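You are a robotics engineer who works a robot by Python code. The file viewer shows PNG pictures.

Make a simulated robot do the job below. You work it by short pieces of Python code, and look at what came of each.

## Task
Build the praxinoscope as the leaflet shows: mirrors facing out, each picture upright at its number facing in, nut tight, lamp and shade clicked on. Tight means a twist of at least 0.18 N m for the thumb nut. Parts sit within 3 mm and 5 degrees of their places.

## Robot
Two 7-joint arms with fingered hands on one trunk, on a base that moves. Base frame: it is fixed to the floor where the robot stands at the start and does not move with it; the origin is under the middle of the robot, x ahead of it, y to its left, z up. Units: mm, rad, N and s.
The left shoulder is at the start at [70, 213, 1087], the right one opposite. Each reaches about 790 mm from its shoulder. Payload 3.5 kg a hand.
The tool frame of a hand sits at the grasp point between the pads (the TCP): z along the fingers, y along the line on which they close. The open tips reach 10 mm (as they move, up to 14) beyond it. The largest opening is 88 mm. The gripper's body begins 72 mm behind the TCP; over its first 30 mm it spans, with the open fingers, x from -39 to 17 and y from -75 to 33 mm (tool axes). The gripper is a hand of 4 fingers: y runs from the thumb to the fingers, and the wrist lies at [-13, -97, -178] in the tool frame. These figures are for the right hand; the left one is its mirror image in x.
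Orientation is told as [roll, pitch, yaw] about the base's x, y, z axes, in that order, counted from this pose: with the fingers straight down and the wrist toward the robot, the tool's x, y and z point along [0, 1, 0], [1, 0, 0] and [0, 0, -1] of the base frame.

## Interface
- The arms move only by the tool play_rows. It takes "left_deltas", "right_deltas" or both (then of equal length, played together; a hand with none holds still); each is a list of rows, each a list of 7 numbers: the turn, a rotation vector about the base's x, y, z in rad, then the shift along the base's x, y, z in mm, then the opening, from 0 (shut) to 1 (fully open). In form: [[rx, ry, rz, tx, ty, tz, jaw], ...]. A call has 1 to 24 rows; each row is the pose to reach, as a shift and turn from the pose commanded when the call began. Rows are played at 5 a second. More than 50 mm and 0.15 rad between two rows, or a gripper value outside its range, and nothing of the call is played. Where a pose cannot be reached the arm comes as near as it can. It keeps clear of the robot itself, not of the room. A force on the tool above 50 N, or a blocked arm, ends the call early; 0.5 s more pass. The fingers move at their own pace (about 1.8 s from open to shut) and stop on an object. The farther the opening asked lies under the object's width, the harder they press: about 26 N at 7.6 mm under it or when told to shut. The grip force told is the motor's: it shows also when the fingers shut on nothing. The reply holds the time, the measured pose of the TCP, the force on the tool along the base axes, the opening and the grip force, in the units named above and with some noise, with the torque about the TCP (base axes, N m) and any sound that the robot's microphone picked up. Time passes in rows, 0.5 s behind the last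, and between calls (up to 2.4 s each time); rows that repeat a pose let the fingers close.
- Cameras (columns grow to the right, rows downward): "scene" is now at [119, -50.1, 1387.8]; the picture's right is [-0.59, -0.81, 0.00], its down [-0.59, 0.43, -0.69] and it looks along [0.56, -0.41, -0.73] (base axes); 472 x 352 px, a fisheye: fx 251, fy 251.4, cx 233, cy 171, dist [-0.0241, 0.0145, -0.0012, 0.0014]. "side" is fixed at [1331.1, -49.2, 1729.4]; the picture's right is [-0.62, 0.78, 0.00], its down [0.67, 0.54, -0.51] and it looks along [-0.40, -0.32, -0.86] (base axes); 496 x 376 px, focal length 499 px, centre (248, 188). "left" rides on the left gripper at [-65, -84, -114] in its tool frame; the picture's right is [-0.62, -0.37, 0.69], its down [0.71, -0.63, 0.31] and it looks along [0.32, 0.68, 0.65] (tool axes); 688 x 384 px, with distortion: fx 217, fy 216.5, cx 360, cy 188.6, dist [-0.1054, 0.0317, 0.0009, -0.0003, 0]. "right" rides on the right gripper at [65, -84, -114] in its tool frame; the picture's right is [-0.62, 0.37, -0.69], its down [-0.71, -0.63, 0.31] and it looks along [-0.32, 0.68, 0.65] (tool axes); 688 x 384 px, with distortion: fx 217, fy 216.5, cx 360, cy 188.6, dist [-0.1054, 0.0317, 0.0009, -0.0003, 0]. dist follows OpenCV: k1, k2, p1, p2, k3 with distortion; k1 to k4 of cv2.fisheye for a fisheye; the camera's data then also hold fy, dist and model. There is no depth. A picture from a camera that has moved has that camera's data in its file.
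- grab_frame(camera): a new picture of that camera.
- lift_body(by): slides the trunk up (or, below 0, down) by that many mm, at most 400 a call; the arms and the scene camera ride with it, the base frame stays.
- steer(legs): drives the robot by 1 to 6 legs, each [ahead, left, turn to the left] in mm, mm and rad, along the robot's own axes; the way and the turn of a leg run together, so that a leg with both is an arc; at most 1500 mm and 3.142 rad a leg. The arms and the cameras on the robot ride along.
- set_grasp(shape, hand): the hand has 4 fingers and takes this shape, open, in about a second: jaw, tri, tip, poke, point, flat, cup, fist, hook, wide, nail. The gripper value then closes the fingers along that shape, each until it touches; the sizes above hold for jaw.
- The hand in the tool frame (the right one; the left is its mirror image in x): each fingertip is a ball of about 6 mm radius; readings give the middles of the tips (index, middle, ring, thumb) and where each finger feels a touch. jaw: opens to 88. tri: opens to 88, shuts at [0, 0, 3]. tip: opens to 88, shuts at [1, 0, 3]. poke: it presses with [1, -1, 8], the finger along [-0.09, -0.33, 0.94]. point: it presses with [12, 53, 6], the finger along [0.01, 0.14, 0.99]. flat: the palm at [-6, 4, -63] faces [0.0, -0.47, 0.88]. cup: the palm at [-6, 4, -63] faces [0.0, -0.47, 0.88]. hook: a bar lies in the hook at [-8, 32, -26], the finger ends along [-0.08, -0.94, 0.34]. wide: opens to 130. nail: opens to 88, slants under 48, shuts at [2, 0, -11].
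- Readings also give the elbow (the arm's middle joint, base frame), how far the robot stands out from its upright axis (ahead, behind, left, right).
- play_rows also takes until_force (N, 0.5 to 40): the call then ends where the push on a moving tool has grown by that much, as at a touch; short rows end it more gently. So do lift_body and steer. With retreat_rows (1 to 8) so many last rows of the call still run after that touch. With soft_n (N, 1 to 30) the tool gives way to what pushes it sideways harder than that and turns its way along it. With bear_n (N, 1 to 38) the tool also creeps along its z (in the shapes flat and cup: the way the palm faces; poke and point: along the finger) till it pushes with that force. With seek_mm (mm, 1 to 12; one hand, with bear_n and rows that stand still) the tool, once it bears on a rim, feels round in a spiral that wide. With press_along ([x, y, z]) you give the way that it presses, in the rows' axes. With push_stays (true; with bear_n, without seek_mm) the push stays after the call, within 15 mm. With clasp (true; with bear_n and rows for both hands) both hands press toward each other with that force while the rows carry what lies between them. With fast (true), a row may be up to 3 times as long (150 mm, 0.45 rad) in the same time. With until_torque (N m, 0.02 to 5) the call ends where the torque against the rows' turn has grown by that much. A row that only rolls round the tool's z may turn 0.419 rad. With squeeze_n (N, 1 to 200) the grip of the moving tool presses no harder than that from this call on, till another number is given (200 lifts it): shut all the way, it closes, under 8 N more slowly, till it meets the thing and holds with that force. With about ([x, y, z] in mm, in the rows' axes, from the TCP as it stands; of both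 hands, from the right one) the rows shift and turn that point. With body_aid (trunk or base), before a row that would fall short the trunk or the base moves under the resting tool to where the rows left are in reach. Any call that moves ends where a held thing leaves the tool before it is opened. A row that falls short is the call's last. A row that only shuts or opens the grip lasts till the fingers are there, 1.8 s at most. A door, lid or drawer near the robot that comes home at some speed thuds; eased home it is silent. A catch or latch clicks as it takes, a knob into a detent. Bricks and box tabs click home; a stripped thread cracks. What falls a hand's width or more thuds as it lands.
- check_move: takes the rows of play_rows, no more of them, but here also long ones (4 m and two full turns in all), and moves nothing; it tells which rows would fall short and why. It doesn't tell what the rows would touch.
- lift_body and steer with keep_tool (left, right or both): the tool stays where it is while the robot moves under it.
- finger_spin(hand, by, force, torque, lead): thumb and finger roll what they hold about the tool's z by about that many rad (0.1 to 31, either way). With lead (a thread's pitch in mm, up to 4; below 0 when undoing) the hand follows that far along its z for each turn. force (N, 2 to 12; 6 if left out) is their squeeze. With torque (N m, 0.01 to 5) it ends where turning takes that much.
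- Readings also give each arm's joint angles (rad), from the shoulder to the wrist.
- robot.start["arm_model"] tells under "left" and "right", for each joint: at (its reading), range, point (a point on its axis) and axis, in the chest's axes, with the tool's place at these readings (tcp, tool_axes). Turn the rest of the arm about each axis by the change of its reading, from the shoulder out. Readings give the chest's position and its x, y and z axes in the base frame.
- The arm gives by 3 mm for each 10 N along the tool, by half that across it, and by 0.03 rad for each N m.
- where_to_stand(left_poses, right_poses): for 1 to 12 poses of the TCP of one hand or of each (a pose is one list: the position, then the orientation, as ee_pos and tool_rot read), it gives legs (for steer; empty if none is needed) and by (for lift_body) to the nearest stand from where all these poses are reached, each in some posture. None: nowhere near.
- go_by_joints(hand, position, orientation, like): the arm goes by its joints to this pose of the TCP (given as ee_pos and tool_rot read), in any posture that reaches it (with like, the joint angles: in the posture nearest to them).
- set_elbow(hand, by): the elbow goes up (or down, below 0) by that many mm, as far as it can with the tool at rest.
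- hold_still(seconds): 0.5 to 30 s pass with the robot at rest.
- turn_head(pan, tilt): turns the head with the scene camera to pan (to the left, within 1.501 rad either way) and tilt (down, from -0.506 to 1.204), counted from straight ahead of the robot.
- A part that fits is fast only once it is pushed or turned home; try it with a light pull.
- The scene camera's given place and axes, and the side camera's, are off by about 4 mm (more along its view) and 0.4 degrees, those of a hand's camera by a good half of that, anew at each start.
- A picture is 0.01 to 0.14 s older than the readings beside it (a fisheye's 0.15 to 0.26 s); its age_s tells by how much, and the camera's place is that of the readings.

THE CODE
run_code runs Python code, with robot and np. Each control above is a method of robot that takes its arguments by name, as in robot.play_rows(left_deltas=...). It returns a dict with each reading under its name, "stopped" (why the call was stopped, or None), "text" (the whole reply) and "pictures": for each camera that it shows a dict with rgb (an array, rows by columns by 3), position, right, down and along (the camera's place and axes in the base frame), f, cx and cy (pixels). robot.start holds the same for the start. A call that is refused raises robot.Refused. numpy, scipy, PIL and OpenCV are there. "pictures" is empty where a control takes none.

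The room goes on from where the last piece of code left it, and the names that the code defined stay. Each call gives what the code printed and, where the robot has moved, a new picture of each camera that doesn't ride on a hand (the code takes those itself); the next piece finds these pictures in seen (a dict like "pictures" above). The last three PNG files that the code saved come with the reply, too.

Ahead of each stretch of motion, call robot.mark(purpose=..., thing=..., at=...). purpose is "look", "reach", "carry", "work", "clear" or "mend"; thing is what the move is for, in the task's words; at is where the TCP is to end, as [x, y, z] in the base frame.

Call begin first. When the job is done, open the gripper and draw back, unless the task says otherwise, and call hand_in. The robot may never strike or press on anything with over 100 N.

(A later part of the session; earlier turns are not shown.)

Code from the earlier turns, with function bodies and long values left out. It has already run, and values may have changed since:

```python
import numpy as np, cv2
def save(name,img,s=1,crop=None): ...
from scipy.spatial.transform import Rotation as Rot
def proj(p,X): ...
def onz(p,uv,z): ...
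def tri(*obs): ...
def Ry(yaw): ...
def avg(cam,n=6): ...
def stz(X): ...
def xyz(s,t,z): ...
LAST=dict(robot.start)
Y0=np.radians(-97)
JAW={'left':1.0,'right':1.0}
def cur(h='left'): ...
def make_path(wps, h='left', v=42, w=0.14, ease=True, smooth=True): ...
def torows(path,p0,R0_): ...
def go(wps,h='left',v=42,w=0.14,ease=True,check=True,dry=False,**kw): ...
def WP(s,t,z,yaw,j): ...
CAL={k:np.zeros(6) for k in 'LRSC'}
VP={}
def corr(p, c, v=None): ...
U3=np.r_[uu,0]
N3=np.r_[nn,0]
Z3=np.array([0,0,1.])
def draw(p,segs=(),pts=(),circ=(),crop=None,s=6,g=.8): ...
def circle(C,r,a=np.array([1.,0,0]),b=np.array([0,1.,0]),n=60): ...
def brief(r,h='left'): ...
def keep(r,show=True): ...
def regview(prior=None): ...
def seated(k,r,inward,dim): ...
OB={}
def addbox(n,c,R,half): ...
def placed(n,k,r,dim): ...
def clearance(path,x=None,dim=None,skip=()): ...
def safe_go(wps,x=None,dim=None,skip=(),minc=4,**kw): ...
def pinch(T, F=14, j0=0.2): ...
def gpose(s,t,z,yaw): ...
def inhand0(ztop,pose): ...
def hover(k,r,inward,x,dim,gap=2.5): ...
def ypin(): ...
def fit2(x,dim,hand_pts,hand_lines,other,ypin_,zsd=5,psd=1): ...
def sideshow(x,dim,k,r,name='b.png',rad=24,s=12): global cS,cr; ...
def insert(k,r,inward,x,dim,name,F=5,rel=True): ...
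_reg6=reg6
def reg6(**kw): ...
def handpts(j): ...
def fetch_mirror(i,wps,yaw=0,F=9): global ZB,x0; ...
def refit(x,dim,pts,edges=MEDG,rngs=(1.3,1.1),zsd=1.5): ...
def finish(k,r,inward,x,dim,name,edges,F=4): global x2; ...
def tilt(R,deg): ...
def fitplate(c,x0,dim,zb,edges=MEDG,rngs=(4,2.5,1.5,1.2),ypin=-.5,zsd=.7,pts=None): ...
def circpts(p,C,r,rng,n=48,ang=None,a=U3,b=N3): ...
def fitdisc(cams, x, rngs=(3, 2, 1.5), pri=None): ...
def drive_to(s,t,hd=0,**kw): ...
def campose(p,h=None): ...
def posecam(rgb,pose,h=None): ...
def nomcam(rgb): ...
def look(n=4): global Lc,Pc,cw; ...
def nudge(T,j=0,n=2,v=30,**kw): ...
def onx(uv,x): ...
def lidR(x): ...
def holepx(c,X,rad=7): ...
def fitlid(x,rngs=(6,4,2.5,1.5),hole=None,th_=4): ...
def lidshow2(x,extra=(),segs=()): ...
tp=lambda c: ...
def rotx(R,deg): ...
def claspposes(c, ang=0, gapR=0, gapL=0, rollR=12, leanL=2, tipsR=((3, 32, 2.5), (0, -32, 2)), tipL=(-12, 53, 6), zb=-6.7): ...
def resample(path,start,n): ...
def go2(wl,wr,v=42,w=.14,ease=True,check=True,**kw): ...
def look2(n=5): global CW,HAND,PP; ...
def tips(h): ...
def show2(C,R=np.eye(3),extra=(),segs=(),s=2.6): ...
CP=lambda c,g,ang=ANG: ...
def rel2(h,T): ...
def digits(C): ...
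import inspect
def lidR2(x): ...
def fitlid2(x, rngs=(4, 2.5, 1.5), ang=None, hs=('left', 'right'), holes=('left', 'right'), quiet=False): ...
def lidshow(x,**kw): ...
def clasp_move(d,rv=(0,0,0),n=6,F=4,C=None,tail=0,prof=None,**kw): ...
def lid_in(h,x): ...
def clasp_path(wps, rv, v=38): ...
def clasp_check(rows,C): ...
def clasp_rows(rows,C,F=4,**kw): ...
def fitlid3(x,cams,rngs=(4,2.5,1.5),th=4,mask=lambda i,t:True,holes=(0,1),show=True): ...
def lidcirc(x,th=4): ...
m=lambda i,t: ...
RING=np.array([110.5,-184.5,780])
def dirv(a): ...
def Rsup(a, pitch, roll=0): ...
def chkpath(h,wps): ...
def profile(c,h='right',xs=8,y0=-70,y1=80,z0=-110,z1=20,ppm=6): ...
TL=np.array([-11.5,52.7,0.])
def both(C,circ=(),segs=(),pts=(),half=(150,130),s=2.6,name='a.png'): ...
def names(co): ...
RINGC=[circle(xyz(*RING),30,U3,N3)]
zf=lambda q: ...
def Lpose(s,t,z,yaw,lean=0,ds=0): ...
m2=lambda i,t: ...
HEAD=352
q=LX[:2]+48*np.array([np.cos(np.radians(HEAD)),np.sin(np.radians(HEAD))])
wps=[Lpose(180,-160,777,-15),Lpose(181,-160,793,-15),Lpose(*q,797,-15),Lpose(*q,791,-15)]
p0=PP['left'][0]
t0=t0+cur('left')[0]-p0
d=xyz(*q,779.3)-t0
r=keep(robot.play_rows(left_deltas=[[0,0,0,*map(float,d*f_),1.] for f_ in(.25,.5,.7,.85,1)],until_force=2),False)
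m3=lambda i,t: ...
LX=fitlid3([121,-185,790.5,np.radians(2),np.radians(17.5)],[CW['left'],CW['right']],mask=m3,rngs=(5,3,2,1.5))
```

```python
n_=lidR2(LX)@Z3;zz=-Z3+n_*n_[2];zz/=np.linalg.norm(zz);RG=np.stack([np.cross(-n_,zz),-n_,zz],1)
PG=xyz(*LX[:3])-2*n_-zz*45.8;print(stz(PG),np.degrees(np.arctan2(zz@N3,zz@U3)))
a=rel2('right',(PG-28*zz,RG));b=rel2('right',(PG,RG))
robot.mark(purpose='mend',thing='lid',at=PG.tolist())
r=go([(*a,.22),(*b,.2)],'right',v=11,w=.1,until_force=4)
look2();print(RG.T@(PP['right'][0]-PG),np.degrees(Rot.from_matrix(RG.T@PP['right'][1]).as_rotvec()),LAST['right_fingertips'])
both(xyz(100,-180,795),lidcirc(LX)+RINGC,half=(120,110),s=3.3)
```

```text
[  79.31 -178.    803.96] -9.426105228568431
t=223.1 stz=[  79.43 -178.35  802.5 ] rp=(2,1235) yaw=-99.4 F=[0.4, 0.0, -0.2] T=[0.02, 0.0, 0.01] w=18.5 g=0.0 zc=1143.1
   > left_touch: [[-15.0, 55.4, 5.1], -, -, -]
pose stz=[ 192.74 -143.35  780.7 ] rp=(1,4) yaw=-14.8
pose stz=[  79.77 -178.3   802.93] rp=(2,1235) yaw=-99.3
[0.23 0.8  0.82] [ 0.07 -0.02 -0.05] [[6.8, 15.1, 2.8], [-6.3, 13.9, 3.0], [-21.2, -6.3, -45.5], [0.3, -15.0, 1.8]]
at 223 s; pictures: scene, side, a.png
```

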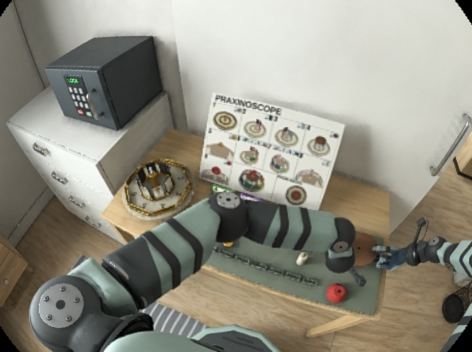

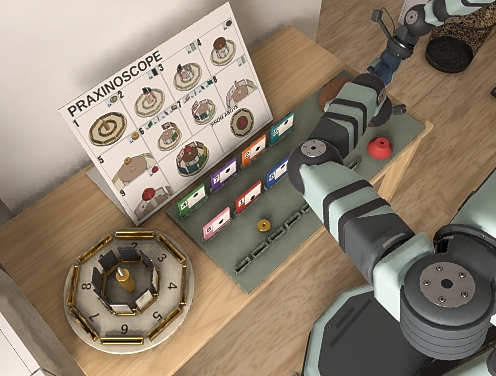

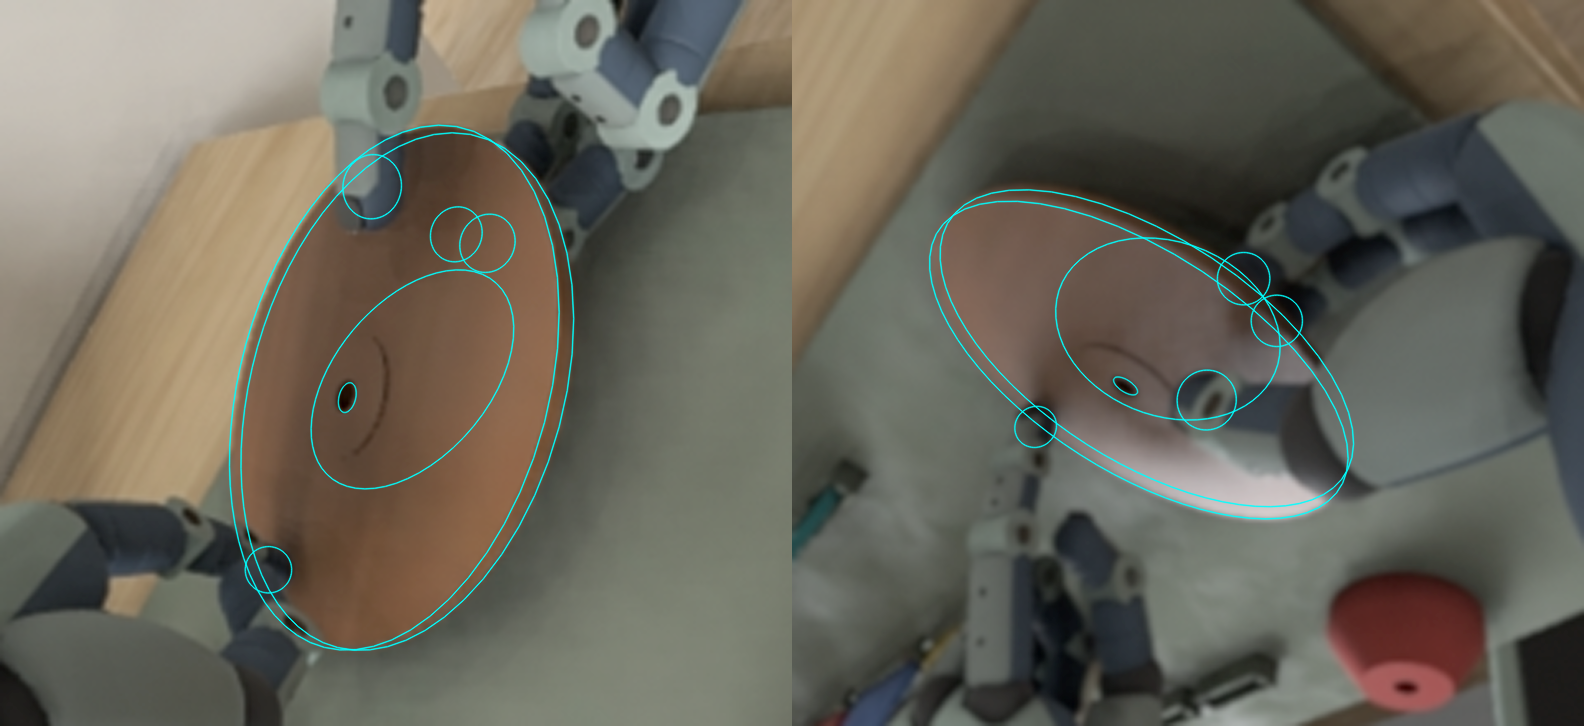

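```python
r=keep(robot.play_rows(right_deltas=[[0,0,0,0,0,.5,.13],[0,0,0,0,0,.8,.06],[0,0,0,0,0,.8,0]],squeeze_n=12),False);JAW['right']=0.;brief(r,'right');print(r['right_fingertips'])
pL,RL_=cur('left');pR,RR_=cur('right')
robot.mark(purpose='carry',thing='lid',at=(pR+8*Z3).tolist())
wl=[(pL+xyz(4,2,30)-xyz(0,0,0),RL_,1.),(pL+xyz(22,14,70)-xyz(0,0,0),RL_,1.)]
wr=[(pR+3*Z3,RR_,0.),(pR+14*Z3,Rsup(350.6,12),0.)]
r=go2(wl,wr,v=14,w=.04)
look2();print(r['right_fingertips'])
def lid_pred(x,T0):
    # carry the lid's pose along with the right hand from pose T0
    D=PP['right'][1]@T0[1].T;C=PP['right'][0]+D@(xyz(*x[:3])-T0[0]);n=D@lidR2(x)@Z3;rv=np.cross(Z3,n);rv*=np.arccos(n[2])/max(1e-9,np.linalg.norm(rv))
    return np.r_[stz(C),rv@U3,rv@N3]
LXp=lid_pred(LX,(PG,RG));print(LXp)
both(xyz(*LXp[:3]),lidcirc(LXp)+RINGC,half=(120,110),s=3.3)
```

```text
t=225.4 stz=[  78.64 -177.64  804.1 ] rp=(2,1237) yaw=-99.2 F=[-0.7, -1.1, -0.4] T=[-0.01, 0.0, 0.0] w=4.3 g=12.2 zc=1143.1
   > left_touch: [[-13.9, 55.9, 3.9], -, -, -]
   > right_touch: [[6.2, 2.4, 2.2], [-8.8, 1.4, 1.7], -, [-0.4, -2.0, 0.4]]
[[7.3, 6.4, 3.1], [-7.6, 6.0, 1.9], [-20.9, -6.6, -50.0], [0.8, -5.7, 0.9]]
t=227.3 stz=[ 212.73 -130.85  851.5 ] rp=(1,3) yaw=-14.7 F=[-0.1, -0.2, -0.1] T=[0.04, -0.02, 0.0] w=0.2 g=0.0 zc=1145.1
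   > right_touch: [[6.9, 1.8, 3.3], [-8.1, 1.8, 2.4], -, [0.1, -2.0, 2.1]]
t=227.3 stz=[  78.39 -178.07  818.3 ] rp=(10,1355) yaw=-98.6 F=[-0.8, 0.4, -0.6] T=[0.0, -0.04, 0.0] w=3.3 g=12.3 zc=1145.1
   > right_touch: [[6.9, 1.8, 3.3], [-8.1, 1.8, 2.4], -, [0.1, -2.0, 2.1]]
pose stz=[ 213.73 -129.81  850.96] rp=(2,4) yaw=-14.8
pose stz=[  79.03 -178.31  818.59] rp=(14,1354) yaw=-98.5
[[7.3, 6.4, 3.1], [-7.9, 5.9, 2.8], [-20.7, -4.4, -55.0], [-0.1, -6.1, 2.3]]
[ 123.59 -185.59  810.71    0.03    0.21]
at 227 s; pictures: scene, side, a.png
```

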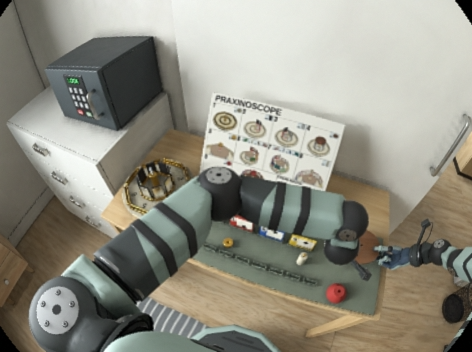

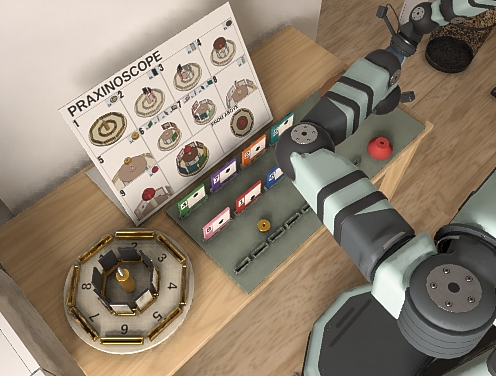

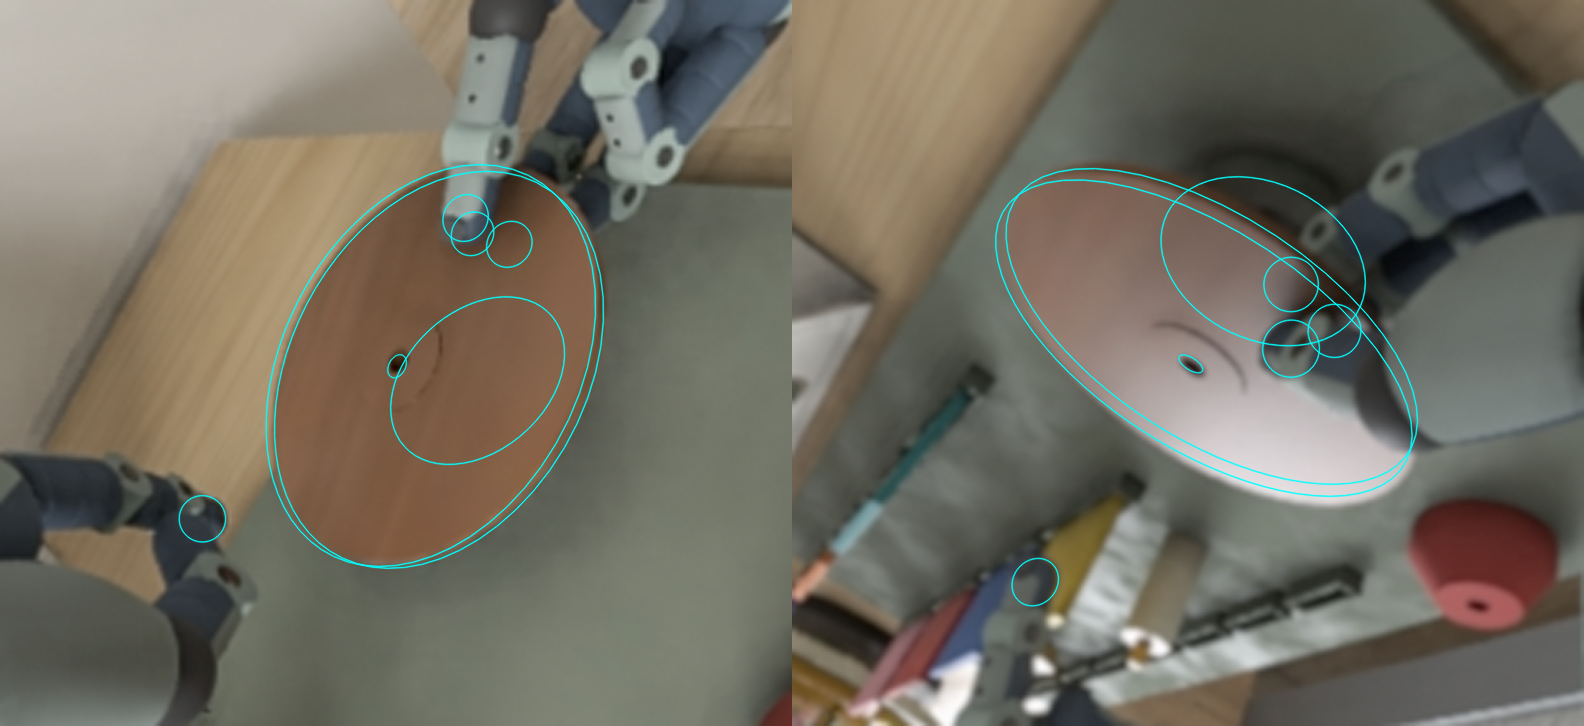

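```python
m4=lambda i,t:(i==0 and not 140<t<215) or (i==1 and (195<t<360 or 0<=t<100))
LX=fitlid3(LXp,[CW['left'],CW['right']],mask=m4,rngs=(4,2.5,1.5));LIN0=lid_in('right',LX);print(LIN0)
LXr=fitlid3(LX,[CW['right']],mask=lambda i,t:m4(1,t),holes=(0,));print(lid_in('right',LXr))
def chk2(wl,wr,n=24):
    pl=resample(make_path(wl,'left',42,.14,False),(*cur('left'),JAW['left']),n);pr=resample(make_path(wr,'right',42,.14,False),(*cur('right'),JAW['right']),n)
    return robot.check_move(left_deltas=torows(pl,*cur('left')),right_deltas=torows(pr,*cur('right')))['text'].split('fingertips')[0]
SC=np.array([789.4,-167.5])
for sb in(410,470,530):
  ds=344-sb
  for hd in(320,335):
    T=xyz(SC[0]+ds,SC[1],925)-46*dirv(hd)
    wl=[WP(400+ds,-100,950,-25,1),WP(868+ds,-143,950,-40,1),WP(868+ds,-143,950.1,-40,1)]
    wr=[(xyz(120,-160,900),Rsup(345,0),0),(T,Rsup(hd,0),0),(T-42*Z3,Rsup(hd,0),0)]
    print(sb,hd,chk2(wl,wr))
```

```text
lid [ 122.67 -184.9   811.09] tilt about s,t [ 4.2  11.41] med 0.32 93 holes [ 2.7 -0.4  1.7 -2.3] sd [0.11 0.08 0.09 0.1  0.12]
(array([-0.54, -2.15, 44.72]), array([ 0.04, -1.  , -0.01]))
lid [ 126.   -184.26  810.01] tilt about s,t [ 3.89 12.33] med 0.19 46 holes [-1.4  1.3] sd [0.49 0.14 0.37 0.18 0.16]
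(array([-1.71, -1.79, 48.06]), array([ 0.04, -1.  ,  0.01]))
410 320 right hand would fall short: row 24 (row 24: the arm would meet the robot's body; short by 19.0 mm and 0.0 rad; no clear posture reaches the last pose from here; it does with the base 71.0 mm ahead and 71.0 to the left; it does with the tool turned by [-0.14, -0.122, 0.192] rad about the base axes; with body_aid the robot looks for a place from which the rows are in reach)
left 
410 335 every row is in reach
left 
470 320 every row is in reach
left 
470 335 every row is in reach
left 
530 320 every row is in reach
left 
530 335 every row is in reach
left
at 227 s; pictures: scene, side
```

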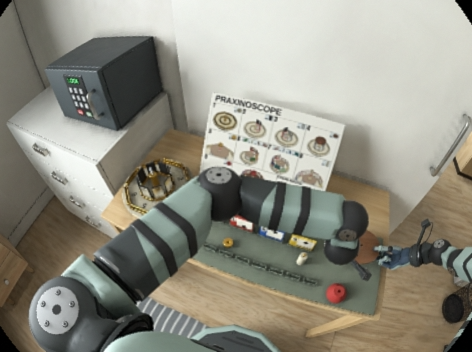

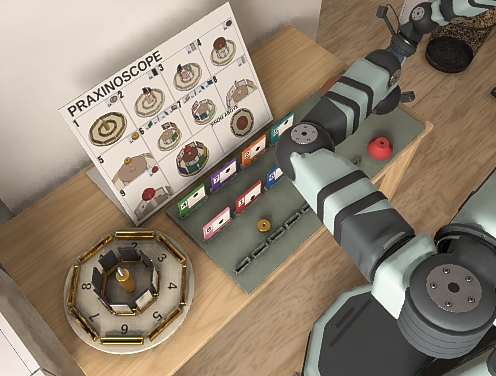

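```python
for sb in(410,440,470):
  ds=344-sb
  for k,yw in((3,90),(4,45)):
    a=270-45*(k-1);P=xyz(SC[0]+ds,SC[1],808)+105.5*dirv(a);Rh=Ry(Y0+np.radians(yw))
    wl=[WP(400+ds,-100,950,-25,1),WP(868+ds,-143,950,-40,1),WP(868+ds,-143,950.1,-40,1)]
    wr=[(xyz(120,-160,900),Ry(Y0),0),(P+100*Z3,Rh,0),(P,Rh,0)]
    print(sb,k,chk2(wl,wr)[:330])
```

```text
410 3 right hand would fall short: row 22, 23, 24 (row 22: joint 2, 7 at its end (1 is at the shoulder); short by 9.0 mm and 1.134 rad; no clear posture reaches the last pose from here; it does with the base 0.0 mm ahead and 100.0 to the left and the trunk moved by -150.0; with body_aid the robot looks for a place from which the rows 
410 4 right hand would fall short: row 22, 23, 24 (row 22: joint 2 at its end (1 is at the shoulder); short by 23.0 mm and 0.035 rad; no clear posture reaches the last pose from here; it does with the base 0.0 mm ahead and 100.0 to the left and the trunk moved by -300.0; with body_aid the robot looks for a place from which the rows ar
440 3 right hand would fall short: row 22, 23, 24 (row 22: the arm would meet the robot's body; short by 6.0 mm and 0.855 rad; no clear posture reaches the last pose from here; it does with the base 0.0 mm ahead and 100.0 to the left and the trunk moved by -150.0; it does with the tool turned by [-0.419, -0.314, 0.0] rad about the bas
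440 4 right hand would fall short: row 23, 24 (row 23: the arm would meet the robot's body; short by 4.0 mm and 0.0 rad; no clear posture reaches the last pose from here; it does with the base -71.0 mm ahead and 71.0 to the left and the trunk moved by -300.0; with body_aid the robot looks for a place from which the rows are in reach)

470 3 right hand would fall short: row 22, 23, 24 (row 22: joint 3, 7 at its end (1 is at the shoulder); short by 5.0 mm and 0.82 rad; the last pose is in reach with the trunk moved by -150.0 mm; with body_aid the robot looks for a place from which the rows are in reach)
left 
470 4 every row is in reach
left
at 227 s; pictures: scene, side
```

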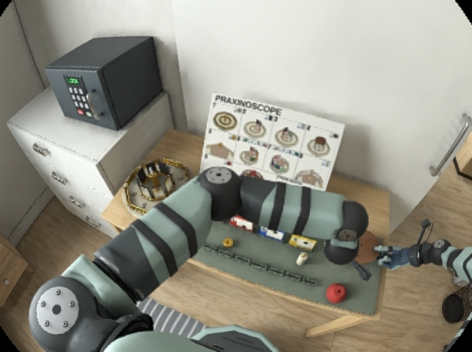

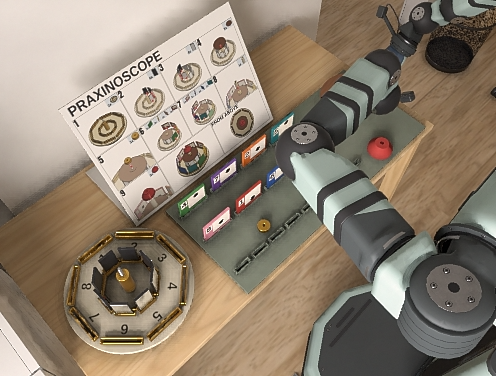

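```python
SB=490;ds=344-SB;HD=335
cin,nin=LIN0;cin=np.array([-.8,-2.1,45.5])
def lidpose(C,hd,n=nin,pitch=0):
    R=Rsup(hd,pitch);ax=np.cross(n,[0,-1,0]);R=R@Rot.from_rotvec(ax).as_matrix();return (C-R@cin,R,0.)
Tf=lidpose(xyz(SC[0]+ds-6,SC[1]+2,925),HD);print(Tf[1]@nin)
wl=[WP(260,-120,915,-20,1),WP(380,-120,960,-25,1),WP(868+ds,-143,962,-40,1)]
wr=[lidpose(xyz(130,-182,870),348,pitch=4),lidpose(xyz(230,-172,922),345),Tf]
n=20
pl=resample(make_path(wl,'left',40,.14),(*cur('left'),1),n);pr=resample(make_path(wr,'right',40,.14),(*cur('right'),0),n)
for a,b in list(zip(pl,pr))[::2]:
    d=stz(a[0]+a[1]@TL)-stz(b[0]+b[1]@cin);print(stz(b[0]+b[1]@cin).round(),d.round(),end=' | ')
print(robot.check_move(left_deltas=torows(pl,*cur('left')),right_deltas=torows(pr,*cur('right')))['text'].split('\n')[0])
```

```text
[-0. -0.  1.]
[ 125. -184.  830.] [72.  8. 35.] | [ 153. -180.  881.] [78. 12. 26.] | [ 208. -174.  911.] [72. 10. 23.] | [ 269. -171.  922.] [67.  8. 32.] | [ 331. -170.  923.] [62.  6. 38.] | [ 394. -169.  923.] [57.  2. 37.] | [ 456. -168.  924.] [53. -1. 37.] | [ 519. -167.  924.] [49. -4. 37.] | [ 581. -166.  925.] [45. -8. 37.] | [ 628. -166.  925.] [ 42. -10.  37.] | every row is in reach
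at 227 s; pictures: scene, side
```

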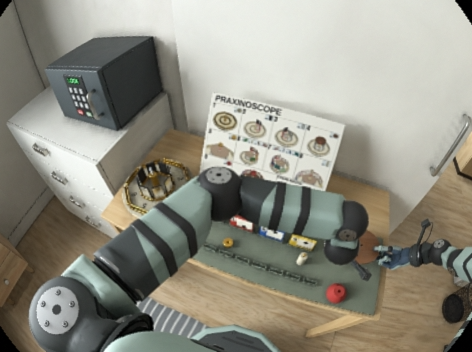

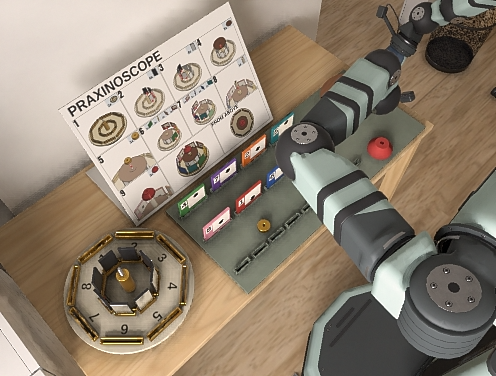

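```python
robot.mark(purpose='carry',thing='lid',at=Tf[0].tolist())
hp0=holepx(CW['right'],xyz(*LX[:3]),5)
r=keep(robot.play_rows(left_deltas=torows(pl,*cur('left')),right_deltas=torows(pr,*cur('right'))),False);brief(r,'left');brief(r,'right')
look2()
LXp=np.r_[stz(PP['right'][0]+PP['right'][1]@cin),0,0]
print('hole px',hp0,holepx(CW['right'],xyz(*LXp[:3]),7))
m4=lambda i,t:(i==0 and 10<t<120) or (i==1 and (185<t<360 or 0<=t<85))
LX=fitlid3(LXp,[CW['left'],CW['right']],mask=m4,rngs=(4,2.5,1.5));print(lid_in('right',LX))
both(xyz(*LX[:3]),lidcirc(LX),half=(120,110),s=3.3)
```

```text
t=232.4 stz=[ 722.75 -141.67  961.  ] rp=(-3,-4) yaw=-40.2 F=[-0.1, 0.1, -0.7] T=[-0.05, -0.02, 0.0] w=0.2 g=0.0 zc=1144.9
   > right_touch: [[6.5, 1.9, 2.9], [-6.6, 0.2, 2.4], -, [0.3, -1.9, 1.7]]
t=232.4 stz=[ 596.45 -147.71  923.4 ] rp=(1384,1529) yaw=-35.9 F=[0.1, 0.0, -0.2] T=[0.0, 0.01, 0.03] w=3.5 g=11.6 zc=1144.9
   > right_touch: [[6.5, 1.9, 2.9], [-6.6, 0.2, 2.4], -, [0.3, -1.9, 1.7]]
pose stz=[ 722.65 -141.49  961.99] rp=(-2,-4) yaw=-40.2
pose stz=[ 596.05 -147.    923.8 ] rp=(1387,1529) yaw=-35.7
hole px [310.98 237.67] [311.09 237.41]
lid [ 636.55 -165.5   926.78] tilt about s,t [0.66 2.29] med 0.69 58 holes [ 3.9 -0.8 -1.2  1.3] sd [0.18 0.13 0.12 0.17 0.13]
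(array([-0.31, -3.33, 44.5 ]), array([ 0.03, -1.  ,  0.03]))
at 232 s; pictures: scene, side, a.png
```

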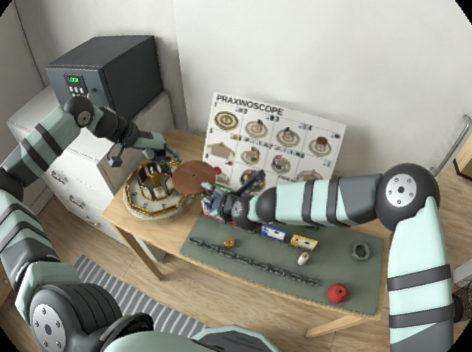

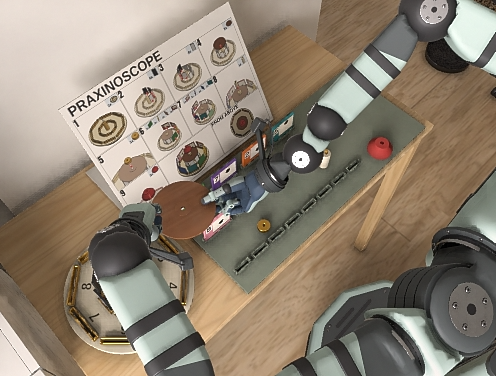

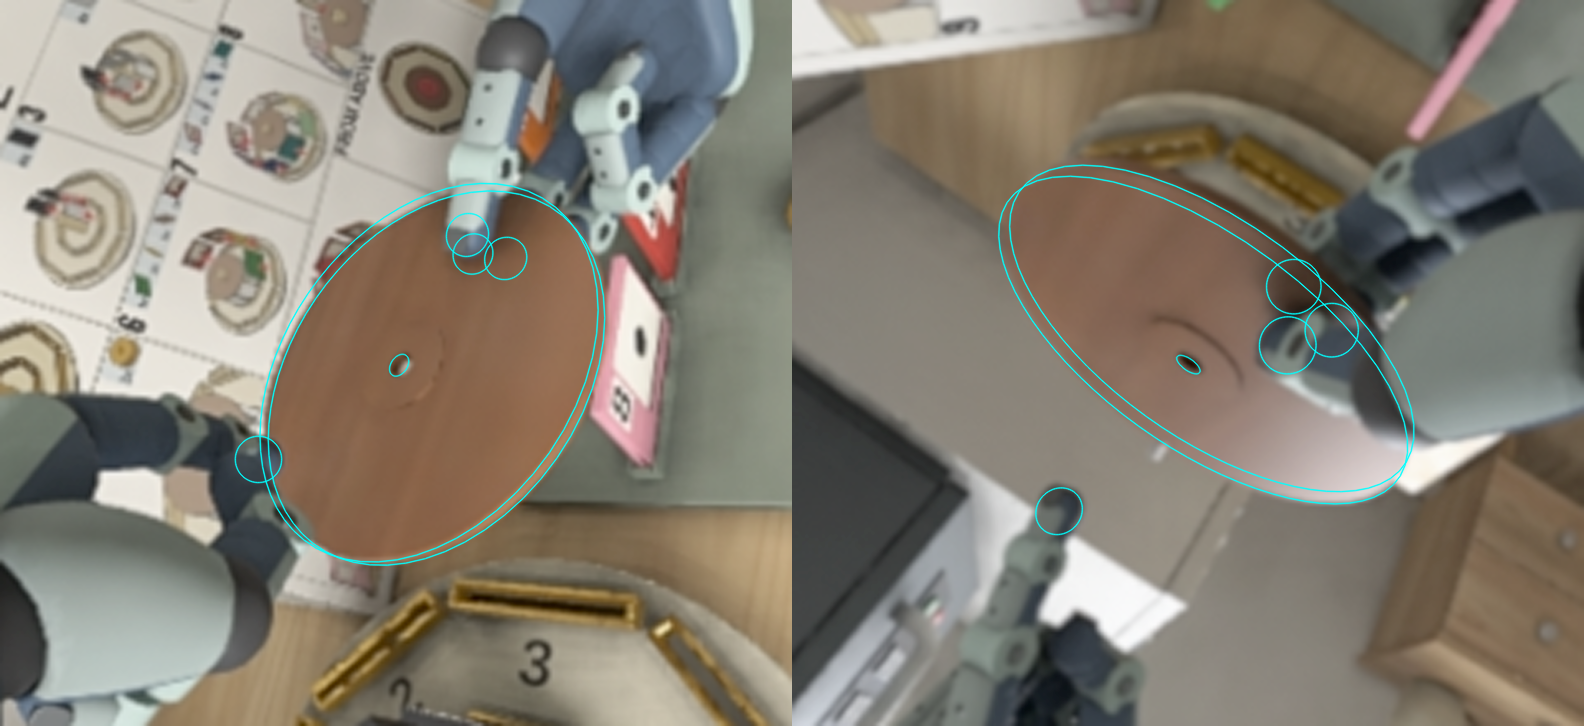

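```python
print(stz(np.array(LAST['left_elbow'])),stz(np.array(LAST['right_elbow'])),LAST['stands out'])
print({k:(np.round(np.min(np.array(v).reshape(-1,3),0)),np.round(np.max(np.array(v).reshape(-1,3),0))) for k,v in OB.items() if k in('safe','dresser','screw','col','nut','lamp')})
scr=[circle(xyz(*SC,896),3,U3,N3),circle(xyz(*SC,863),11,U3,N3)]
save('a.png',draw(CW['left'],circ=scr,s=2.2))
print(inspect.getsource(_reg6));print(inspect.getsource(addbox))
```

```text
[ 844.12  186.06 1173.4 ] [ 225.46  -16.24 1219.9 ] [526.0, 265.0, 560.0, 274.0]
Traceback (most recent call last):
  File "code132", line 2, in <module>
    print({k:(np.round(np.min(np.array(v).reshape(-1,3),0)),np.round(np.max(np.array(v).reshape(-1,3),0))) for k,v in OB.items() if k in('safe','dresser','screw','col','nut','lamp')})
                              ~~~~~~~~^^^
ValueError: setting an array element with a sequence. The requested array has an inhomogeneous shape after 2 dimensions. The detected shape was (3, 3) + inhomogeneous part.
at 232 s; pictures: none, as the robot has not moved
```

```python
scr=[circle(xyz(*SC,896),3,U3,N3),circle(xyz(*SC,863),11,U3,N3)]
save('a.png',draw(CW['left'],circ=scr,s=2.2))
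```

```text
at 232 s; pictures: a.png
```

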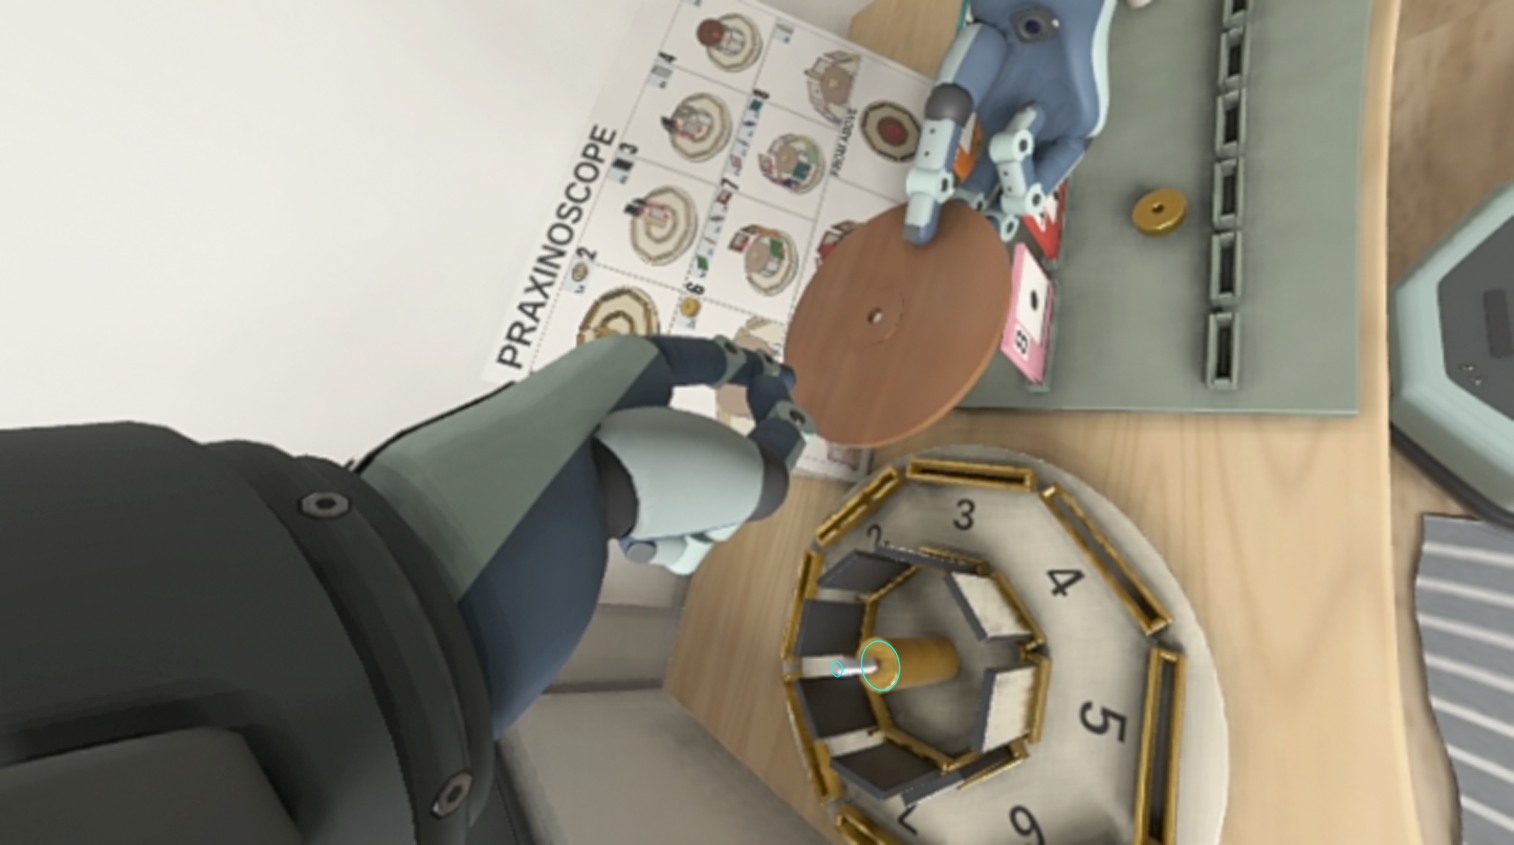

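```python
robot.mark(purpose='carry',thing='lid',at=(xyz(*SC,905)-46*dirv(HD)).tolist())
r=drive_to(SB,329,keep_tool='right');brief(r,'left');brief(r,'right')
look2(8);HAND='left';look(8);x_=reg6();PP['left']=Pc;CW['left']=cw
c=CW['left'];u_,v_=np.round(proj(c,xyz(*SC,885))).astype(int);u2_,v2_=np.round(proj(CW['right'],xyz(*SC,885))).astype(int);print(u_,v_,u2_,v2_)
S=corr(avg('side'),CAL['S'],VP['S0'])
save('a.png',np.hstack([draw(c,circ=scr,crop=(u_-25,v_-25,u_+25,v_+25),s=15),draw(c,crop=(u_-25,v_-25,u_+25,v_+25),s=15)]))
save('b.png',np.vstack([draw(c,circ=scr,s=1.5),draw(CW['right'],circ=scr,s=1.5)]))
```

```text
base [489.28 328.78   0.  ] 1.4306397721786936
t=235.9 stz=[ 865.18 -143.03  961.4 ] rp=(-2,-3) yaw=-40.2 F=[0.3, -0.1, 0.3] T=[0.0, 0.02, 0.01] w=0.2 g=0.1 zc=1143.8
   > right_touch: [[7.6, 1.9, 3.2], [-6.7, 1.2, 1.8], -, [0.7, -1.5, 2.0]]
t=235.9 stz=[ 594.48 -147.25  923.1 ] rp=(1383,1529) yaw=-35.8 F=[0.4, 0.4, -0.1] T=[0.01, 0.0, 0.0] w=3.6 g=12.0 zc=1143.8
   > right_touch: [[7.6, 1.9, 3.2], [-6.7, 1.2, 1.8], -, [0.7, -1.5, 2.0]]
pose stz=[ 865.33 -142.21  961.55] rp=(-2,-4) yaw=-40.2
pose stz=[ 594.5  -146.7   924.16] rp=(1398,1528) yaw=-35.0
pose stz=[ 865.33 -142.21  961.55] rp=(-2,-4) yaw=-40.2
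reg [ 0.66 -0.61 -0.86] [ 0.03 -1.58  0.21] dyaw -0.16 213 med px 0.19 stz=[ 866.06 -142.73  960.69] rp=(-1,-3) yaw=-40.2
  platter yaw 0.66
416 167 303 259
at 236 s; pictures: scene, side, a.png, b.png
```

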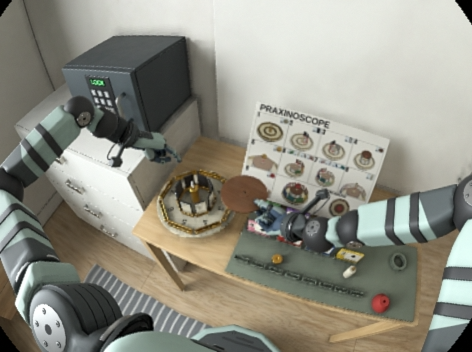

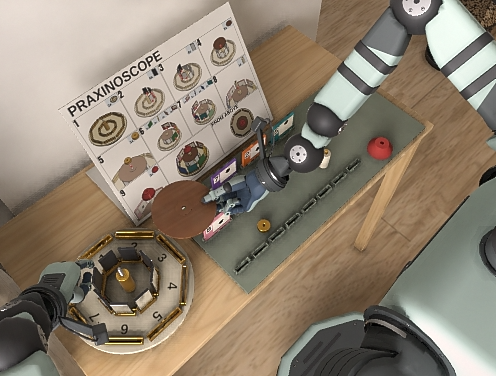

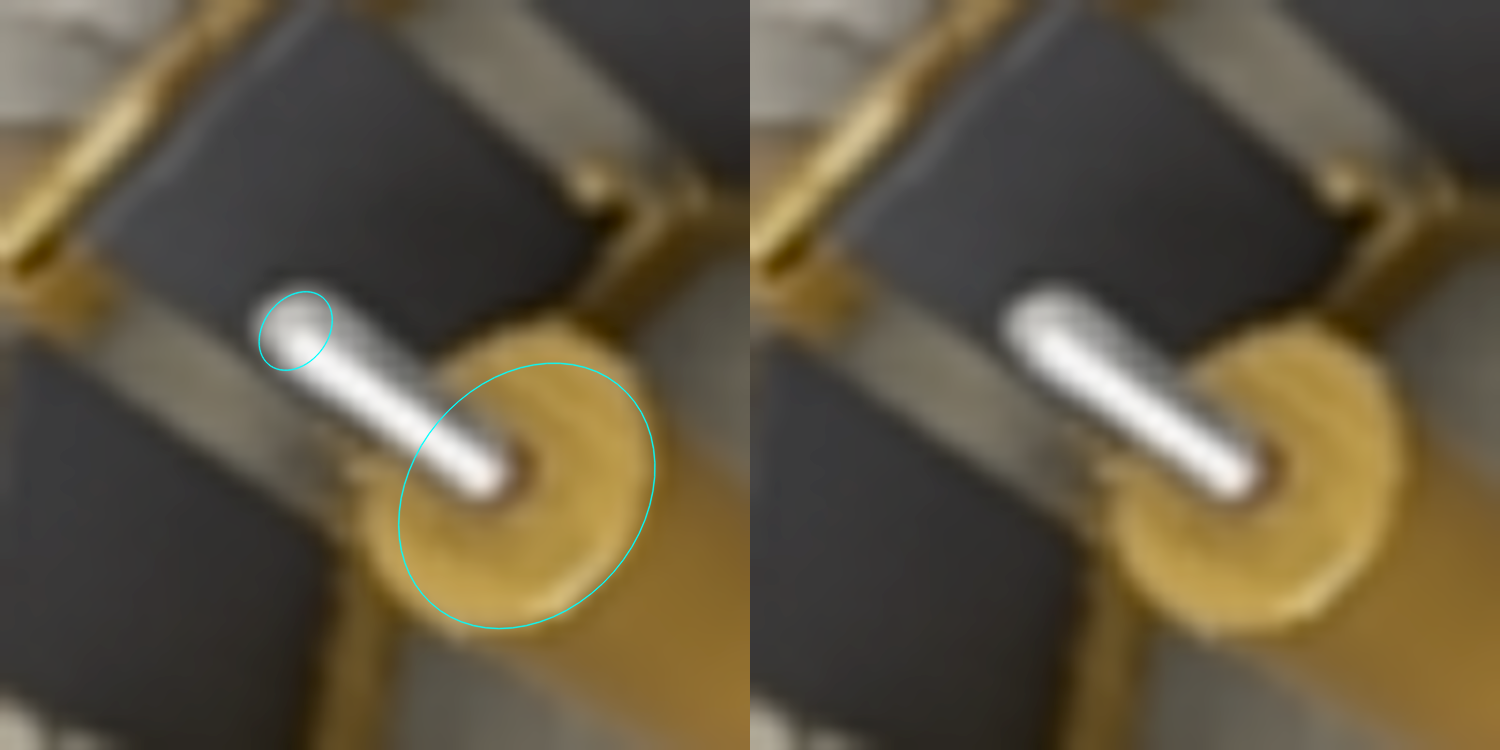

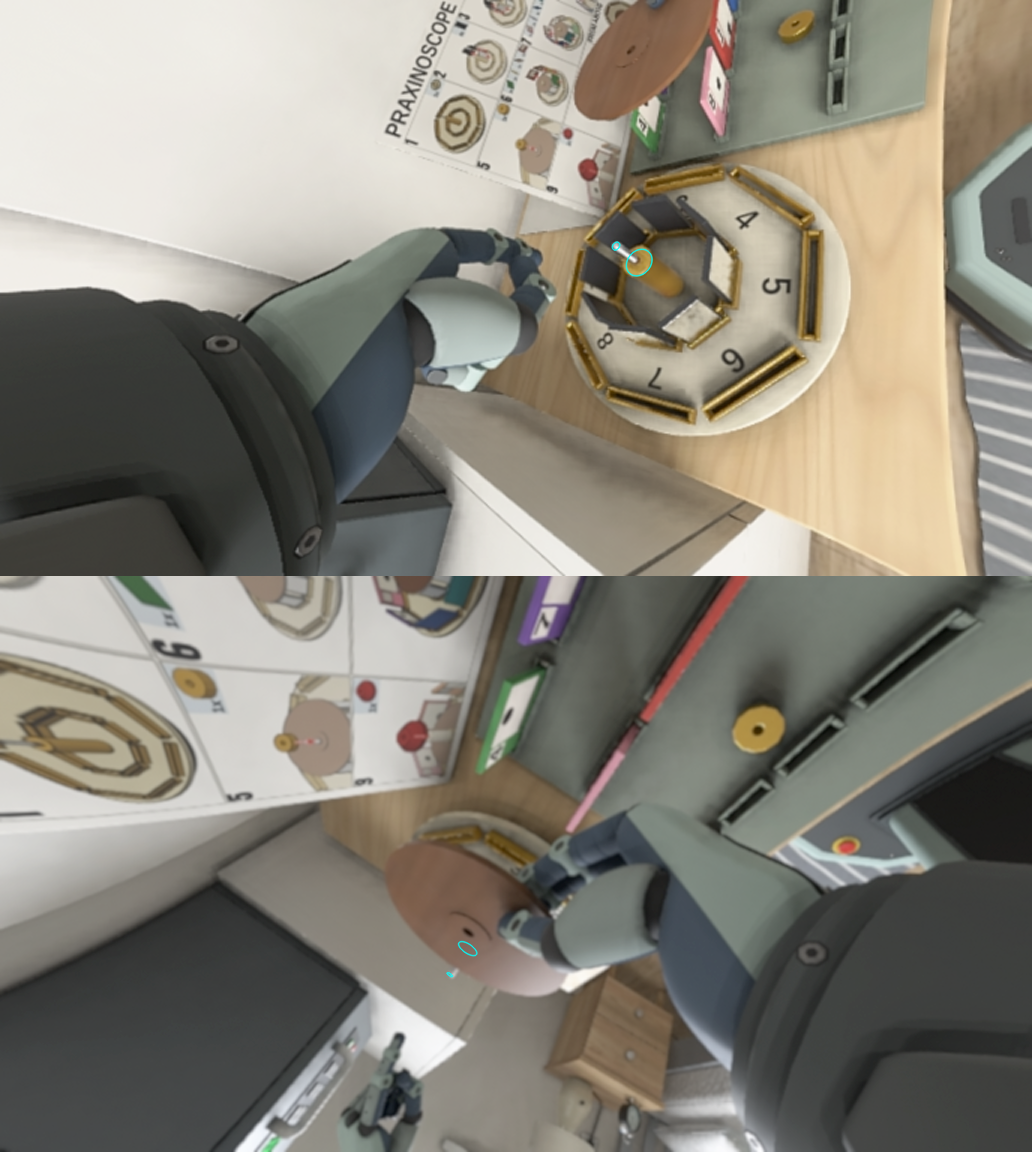

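```python
CL_screw=dict(CW['left']);CR_screw=dict(CW['right']);PL_screw=PP['left']
uv=np.array([u_-25,v_-25])+(np.array([298,326])+.5)/15-.5;print(uv,proj(CL_screw,xyz(*SC,896)))
for z in(895,896,897):print(z,stz(onz(CL_screw,uv,z))[:2]-SC)
uvc=np.array([u_-25,v_-25])+(np.array([502,478])+.5)/15-.5
for z in(863,865,867):print('col',z,stz(onz(CL_screw,uvc,z))[:2]-SC)
T1=lidpose(xyz(SC[0]-25,SC[1],922),HD);T2=lidpose(xyz(*SC,908),HD)
r=go([(*rel2('right',T1[:2]),0.),(*rel2('right',T2[:2]),0.)],'right',v=26)
def looklid(x0=None,mask=None,n=8):
    global HAND
    look2(n);HAND='left';look(n);reg6();PP['left']=Pc;CW['left']=cw
    x0=np.r_[stz(PP['right'][0]+PP['right'][1]@cin),0,0] if x0 is None else x0
    mk=lambda i,t:(i==0 and not 125<t<195) or (i==1 and (185<t<360 or 0<=t<85))
    a=fitlid3(x0,[CW['left']],mask=mk,rngs=(4,2.5,1.5),holes=(0,));b=fitlid3(a,[CW['left'],CW['right']],mask=mk,rngs=(2.5,1.5))
    print('off left-only',a[:2]-SC,'both',b[:2]-SC,'in hand',lid_in('right',a));return a,b
LXa,LXb=looklid()
both(xyz(*LXa[:3]),lidcirc(LXa)+scr,half=(120,110),s=3.3)
```

```text
[410.4  163.27] [410.19 163.56]
895 [-0.79 -0.55]
896 [-0.32  0.19]
897 [0.14 0.93]
col 863 [-1.41 -2.12]
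col 865 [-0.61 -0.85]
col 867 [0.19 0.42]
t=237.8 stz=[ 747.95 -149.97  905.3 ] rp=(1364,1530) yaw=-37.1 F=[-0.1, 0.7, -1.0] T=[0.01, 0.04, 0.01] w=3.6 g=12.4 zc=1143.9
   > right_touch: [[7.9, 2.1, 3.6], [-6.7, 0.8, 1.6], -, [-0.7, -2.0, 0.5]]
pose stz=[ 866.18 -142.08  960.42] rp=(-1,-5) yaw=-40.2
pose stz=[ 748.64 -149.08  905.33] rp=(1393,1530) yaw=-35.4
pose stz=[ 866.18 -142.08  960.42] rp=(-1,-5) yaw=-40.2
reg [ 0.37 -0.48  0.16] [-0.09 -0.29  0.16] dyaw -0.09 132 med px 0.19 stz=[ 866.6  -142.51  960.59] rp=(-1,-4) yaw=-40.2
  platter yaw 0.57
lid [ 787.47 -168.84  904.47] tilt about s,t [1.41 1.64] med 0.33 47 holes [ 2.6 -1.7] sd [0.24 0.42 0.63 0.35 0.28]
lid [ 788.57 -167.48  906.52] tilt about s,t [2.26 1.72] med 0.61 90 holes [ 1.8 -1.4  0.7 -3. ] sd [0.15 0.11 0.1  0.12 0.13]
off left-only [-1.93 -1.34] both [-0.83  0.02] in hand (array([ 1.33,  0.59, 43.56]), array([ 0.05, -1.  ,  0.03]))
at 238 s; pictures: scene, side, a.png
```

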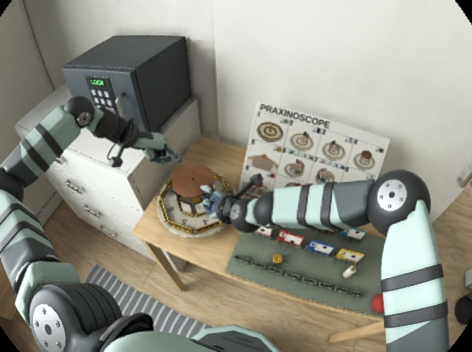

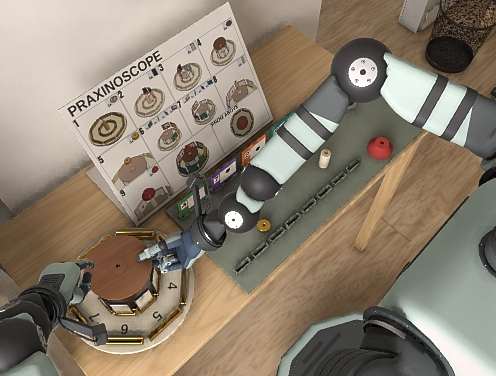

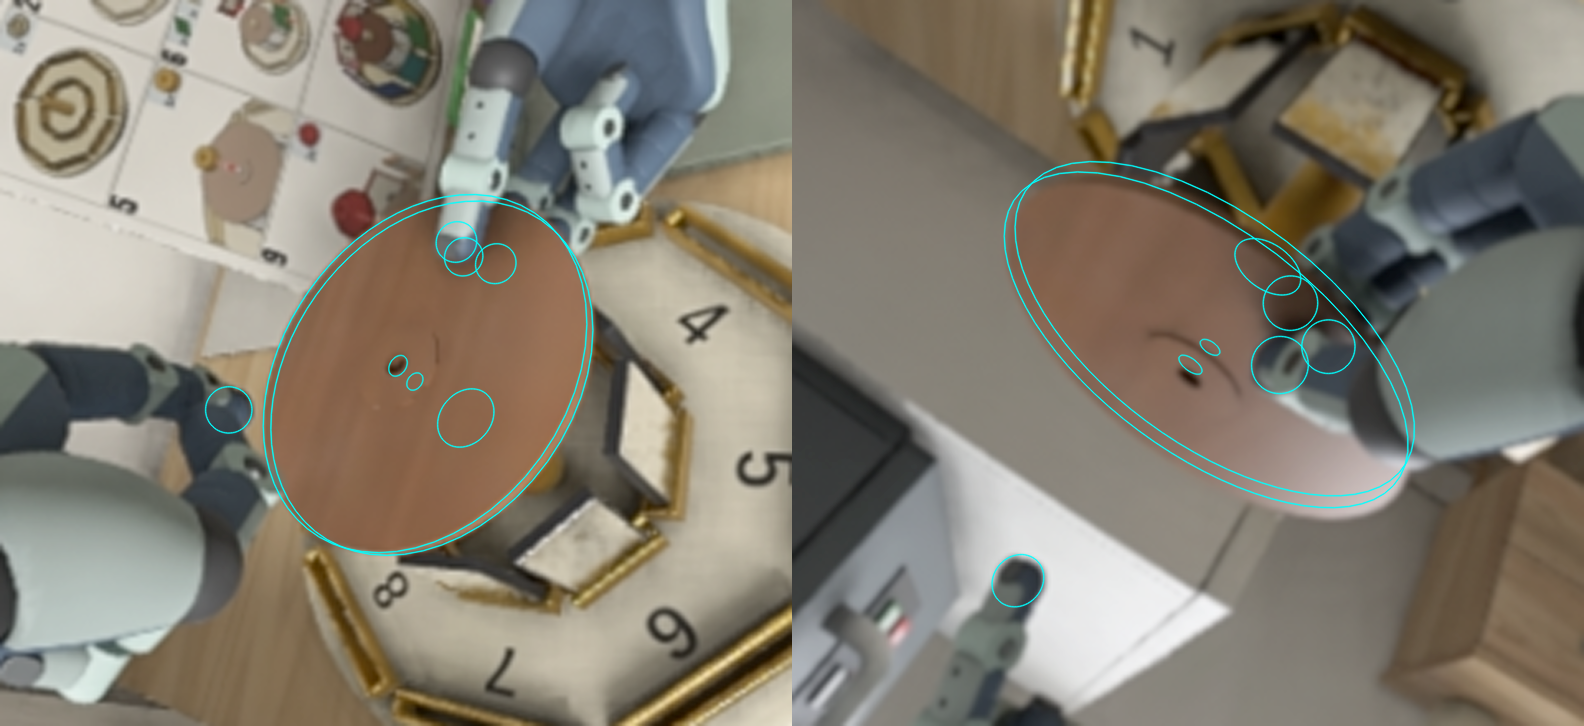

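```python
def looklid(x0=None,n=8,show=True):
    global HAND
    for h in('right','left'):
        HAND=h;look(n);_reg6(freeyaw=False) if h=='right' else reg6();PP[h]=Pc;CW[h]=cw
    x0=np.r_[stz(PP['right'][0]+PP['right'][1]@cin),.03,.03] if x0 is None else x0
    mk=lambda i,t:(i==0 and not 125<t<195) or (i==1 and (185<t<360 or 0<=t<85))
    b=fitlid3(x0,[CW['left'],CW['right']],mask=mk,rngs=(4,2.5,1.5),holes=HOLES)
    X,e=tri(*[(CW[h],holepx(CW[h],xyz(*b[:3]),5)) for h in('left','right')])
    print('off',b[:2]-SC,'hole tri',stz(X)-[*SC,0],e,'in hand',lid_in('right',b))
    if show:
        ims=[]
        for h in('left','right'):
            u_,v_=np.round(proj(CW[h],xyz(*b[:3]))).astype(int);ims.append(draw(CW[h],circ=[circle(xyz(*SC,b[2]),3.5,U3,N3),circle(xyz(*SC,b[2]),14,U3,N3)],crop=(u_-22,v_-22,u_+22,v_+22),s=16))
        save('b.png',np.hstack(ims));both(xyz(*b[:3]),lidcirc(b),half=(120,110),s=3.3)
    return b
HOLES=(0,1)
LXb=looklid()
```

```text
pose stz=[ 748.64 -149.08  905.33] rp=(1393,1530) yaw=-35.4
reg [-1.41 -0.51 -0.2 ] [-0.64 -0.19 -0.09] dyaw -0.0 102 med px 0.22 stz=[ 747.3  -149.75  905.13] rp=(1406,1529) yaw=-34.6
pose stz=[ 866.18 -142.08  960.42] rp=(-1,-5) yaw=-40.2
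reg [ 0.37 -0.48  0.17] [-0.09 -0.29  0.16] dyaw -0.0 132 med px 0.19 stz=[ 866.6  -142.51  960.6 ] rp=(-1,-4) yaw=-40.2
  platter yaw 0.57
lid [ 788.1  -168.02  905.81] tilt about s,t [1.93 1.48] med 0.29 90 holes [ 2.  -1.8  1.5 -2.8] sd [0.12 0.1  0.09 0.11 0.12]
off [-1.3  -0.52] hole tri [ -0.48  -0.57 906.14] [array([ 0.1, -0. ]), array([-0.1,  0. ])] in hand (array([-0.8 , -1.03, 44.69]), array([ 0.06, -1.  ,  0.03]))
at 238 s; pictures: b.png, a.png
```

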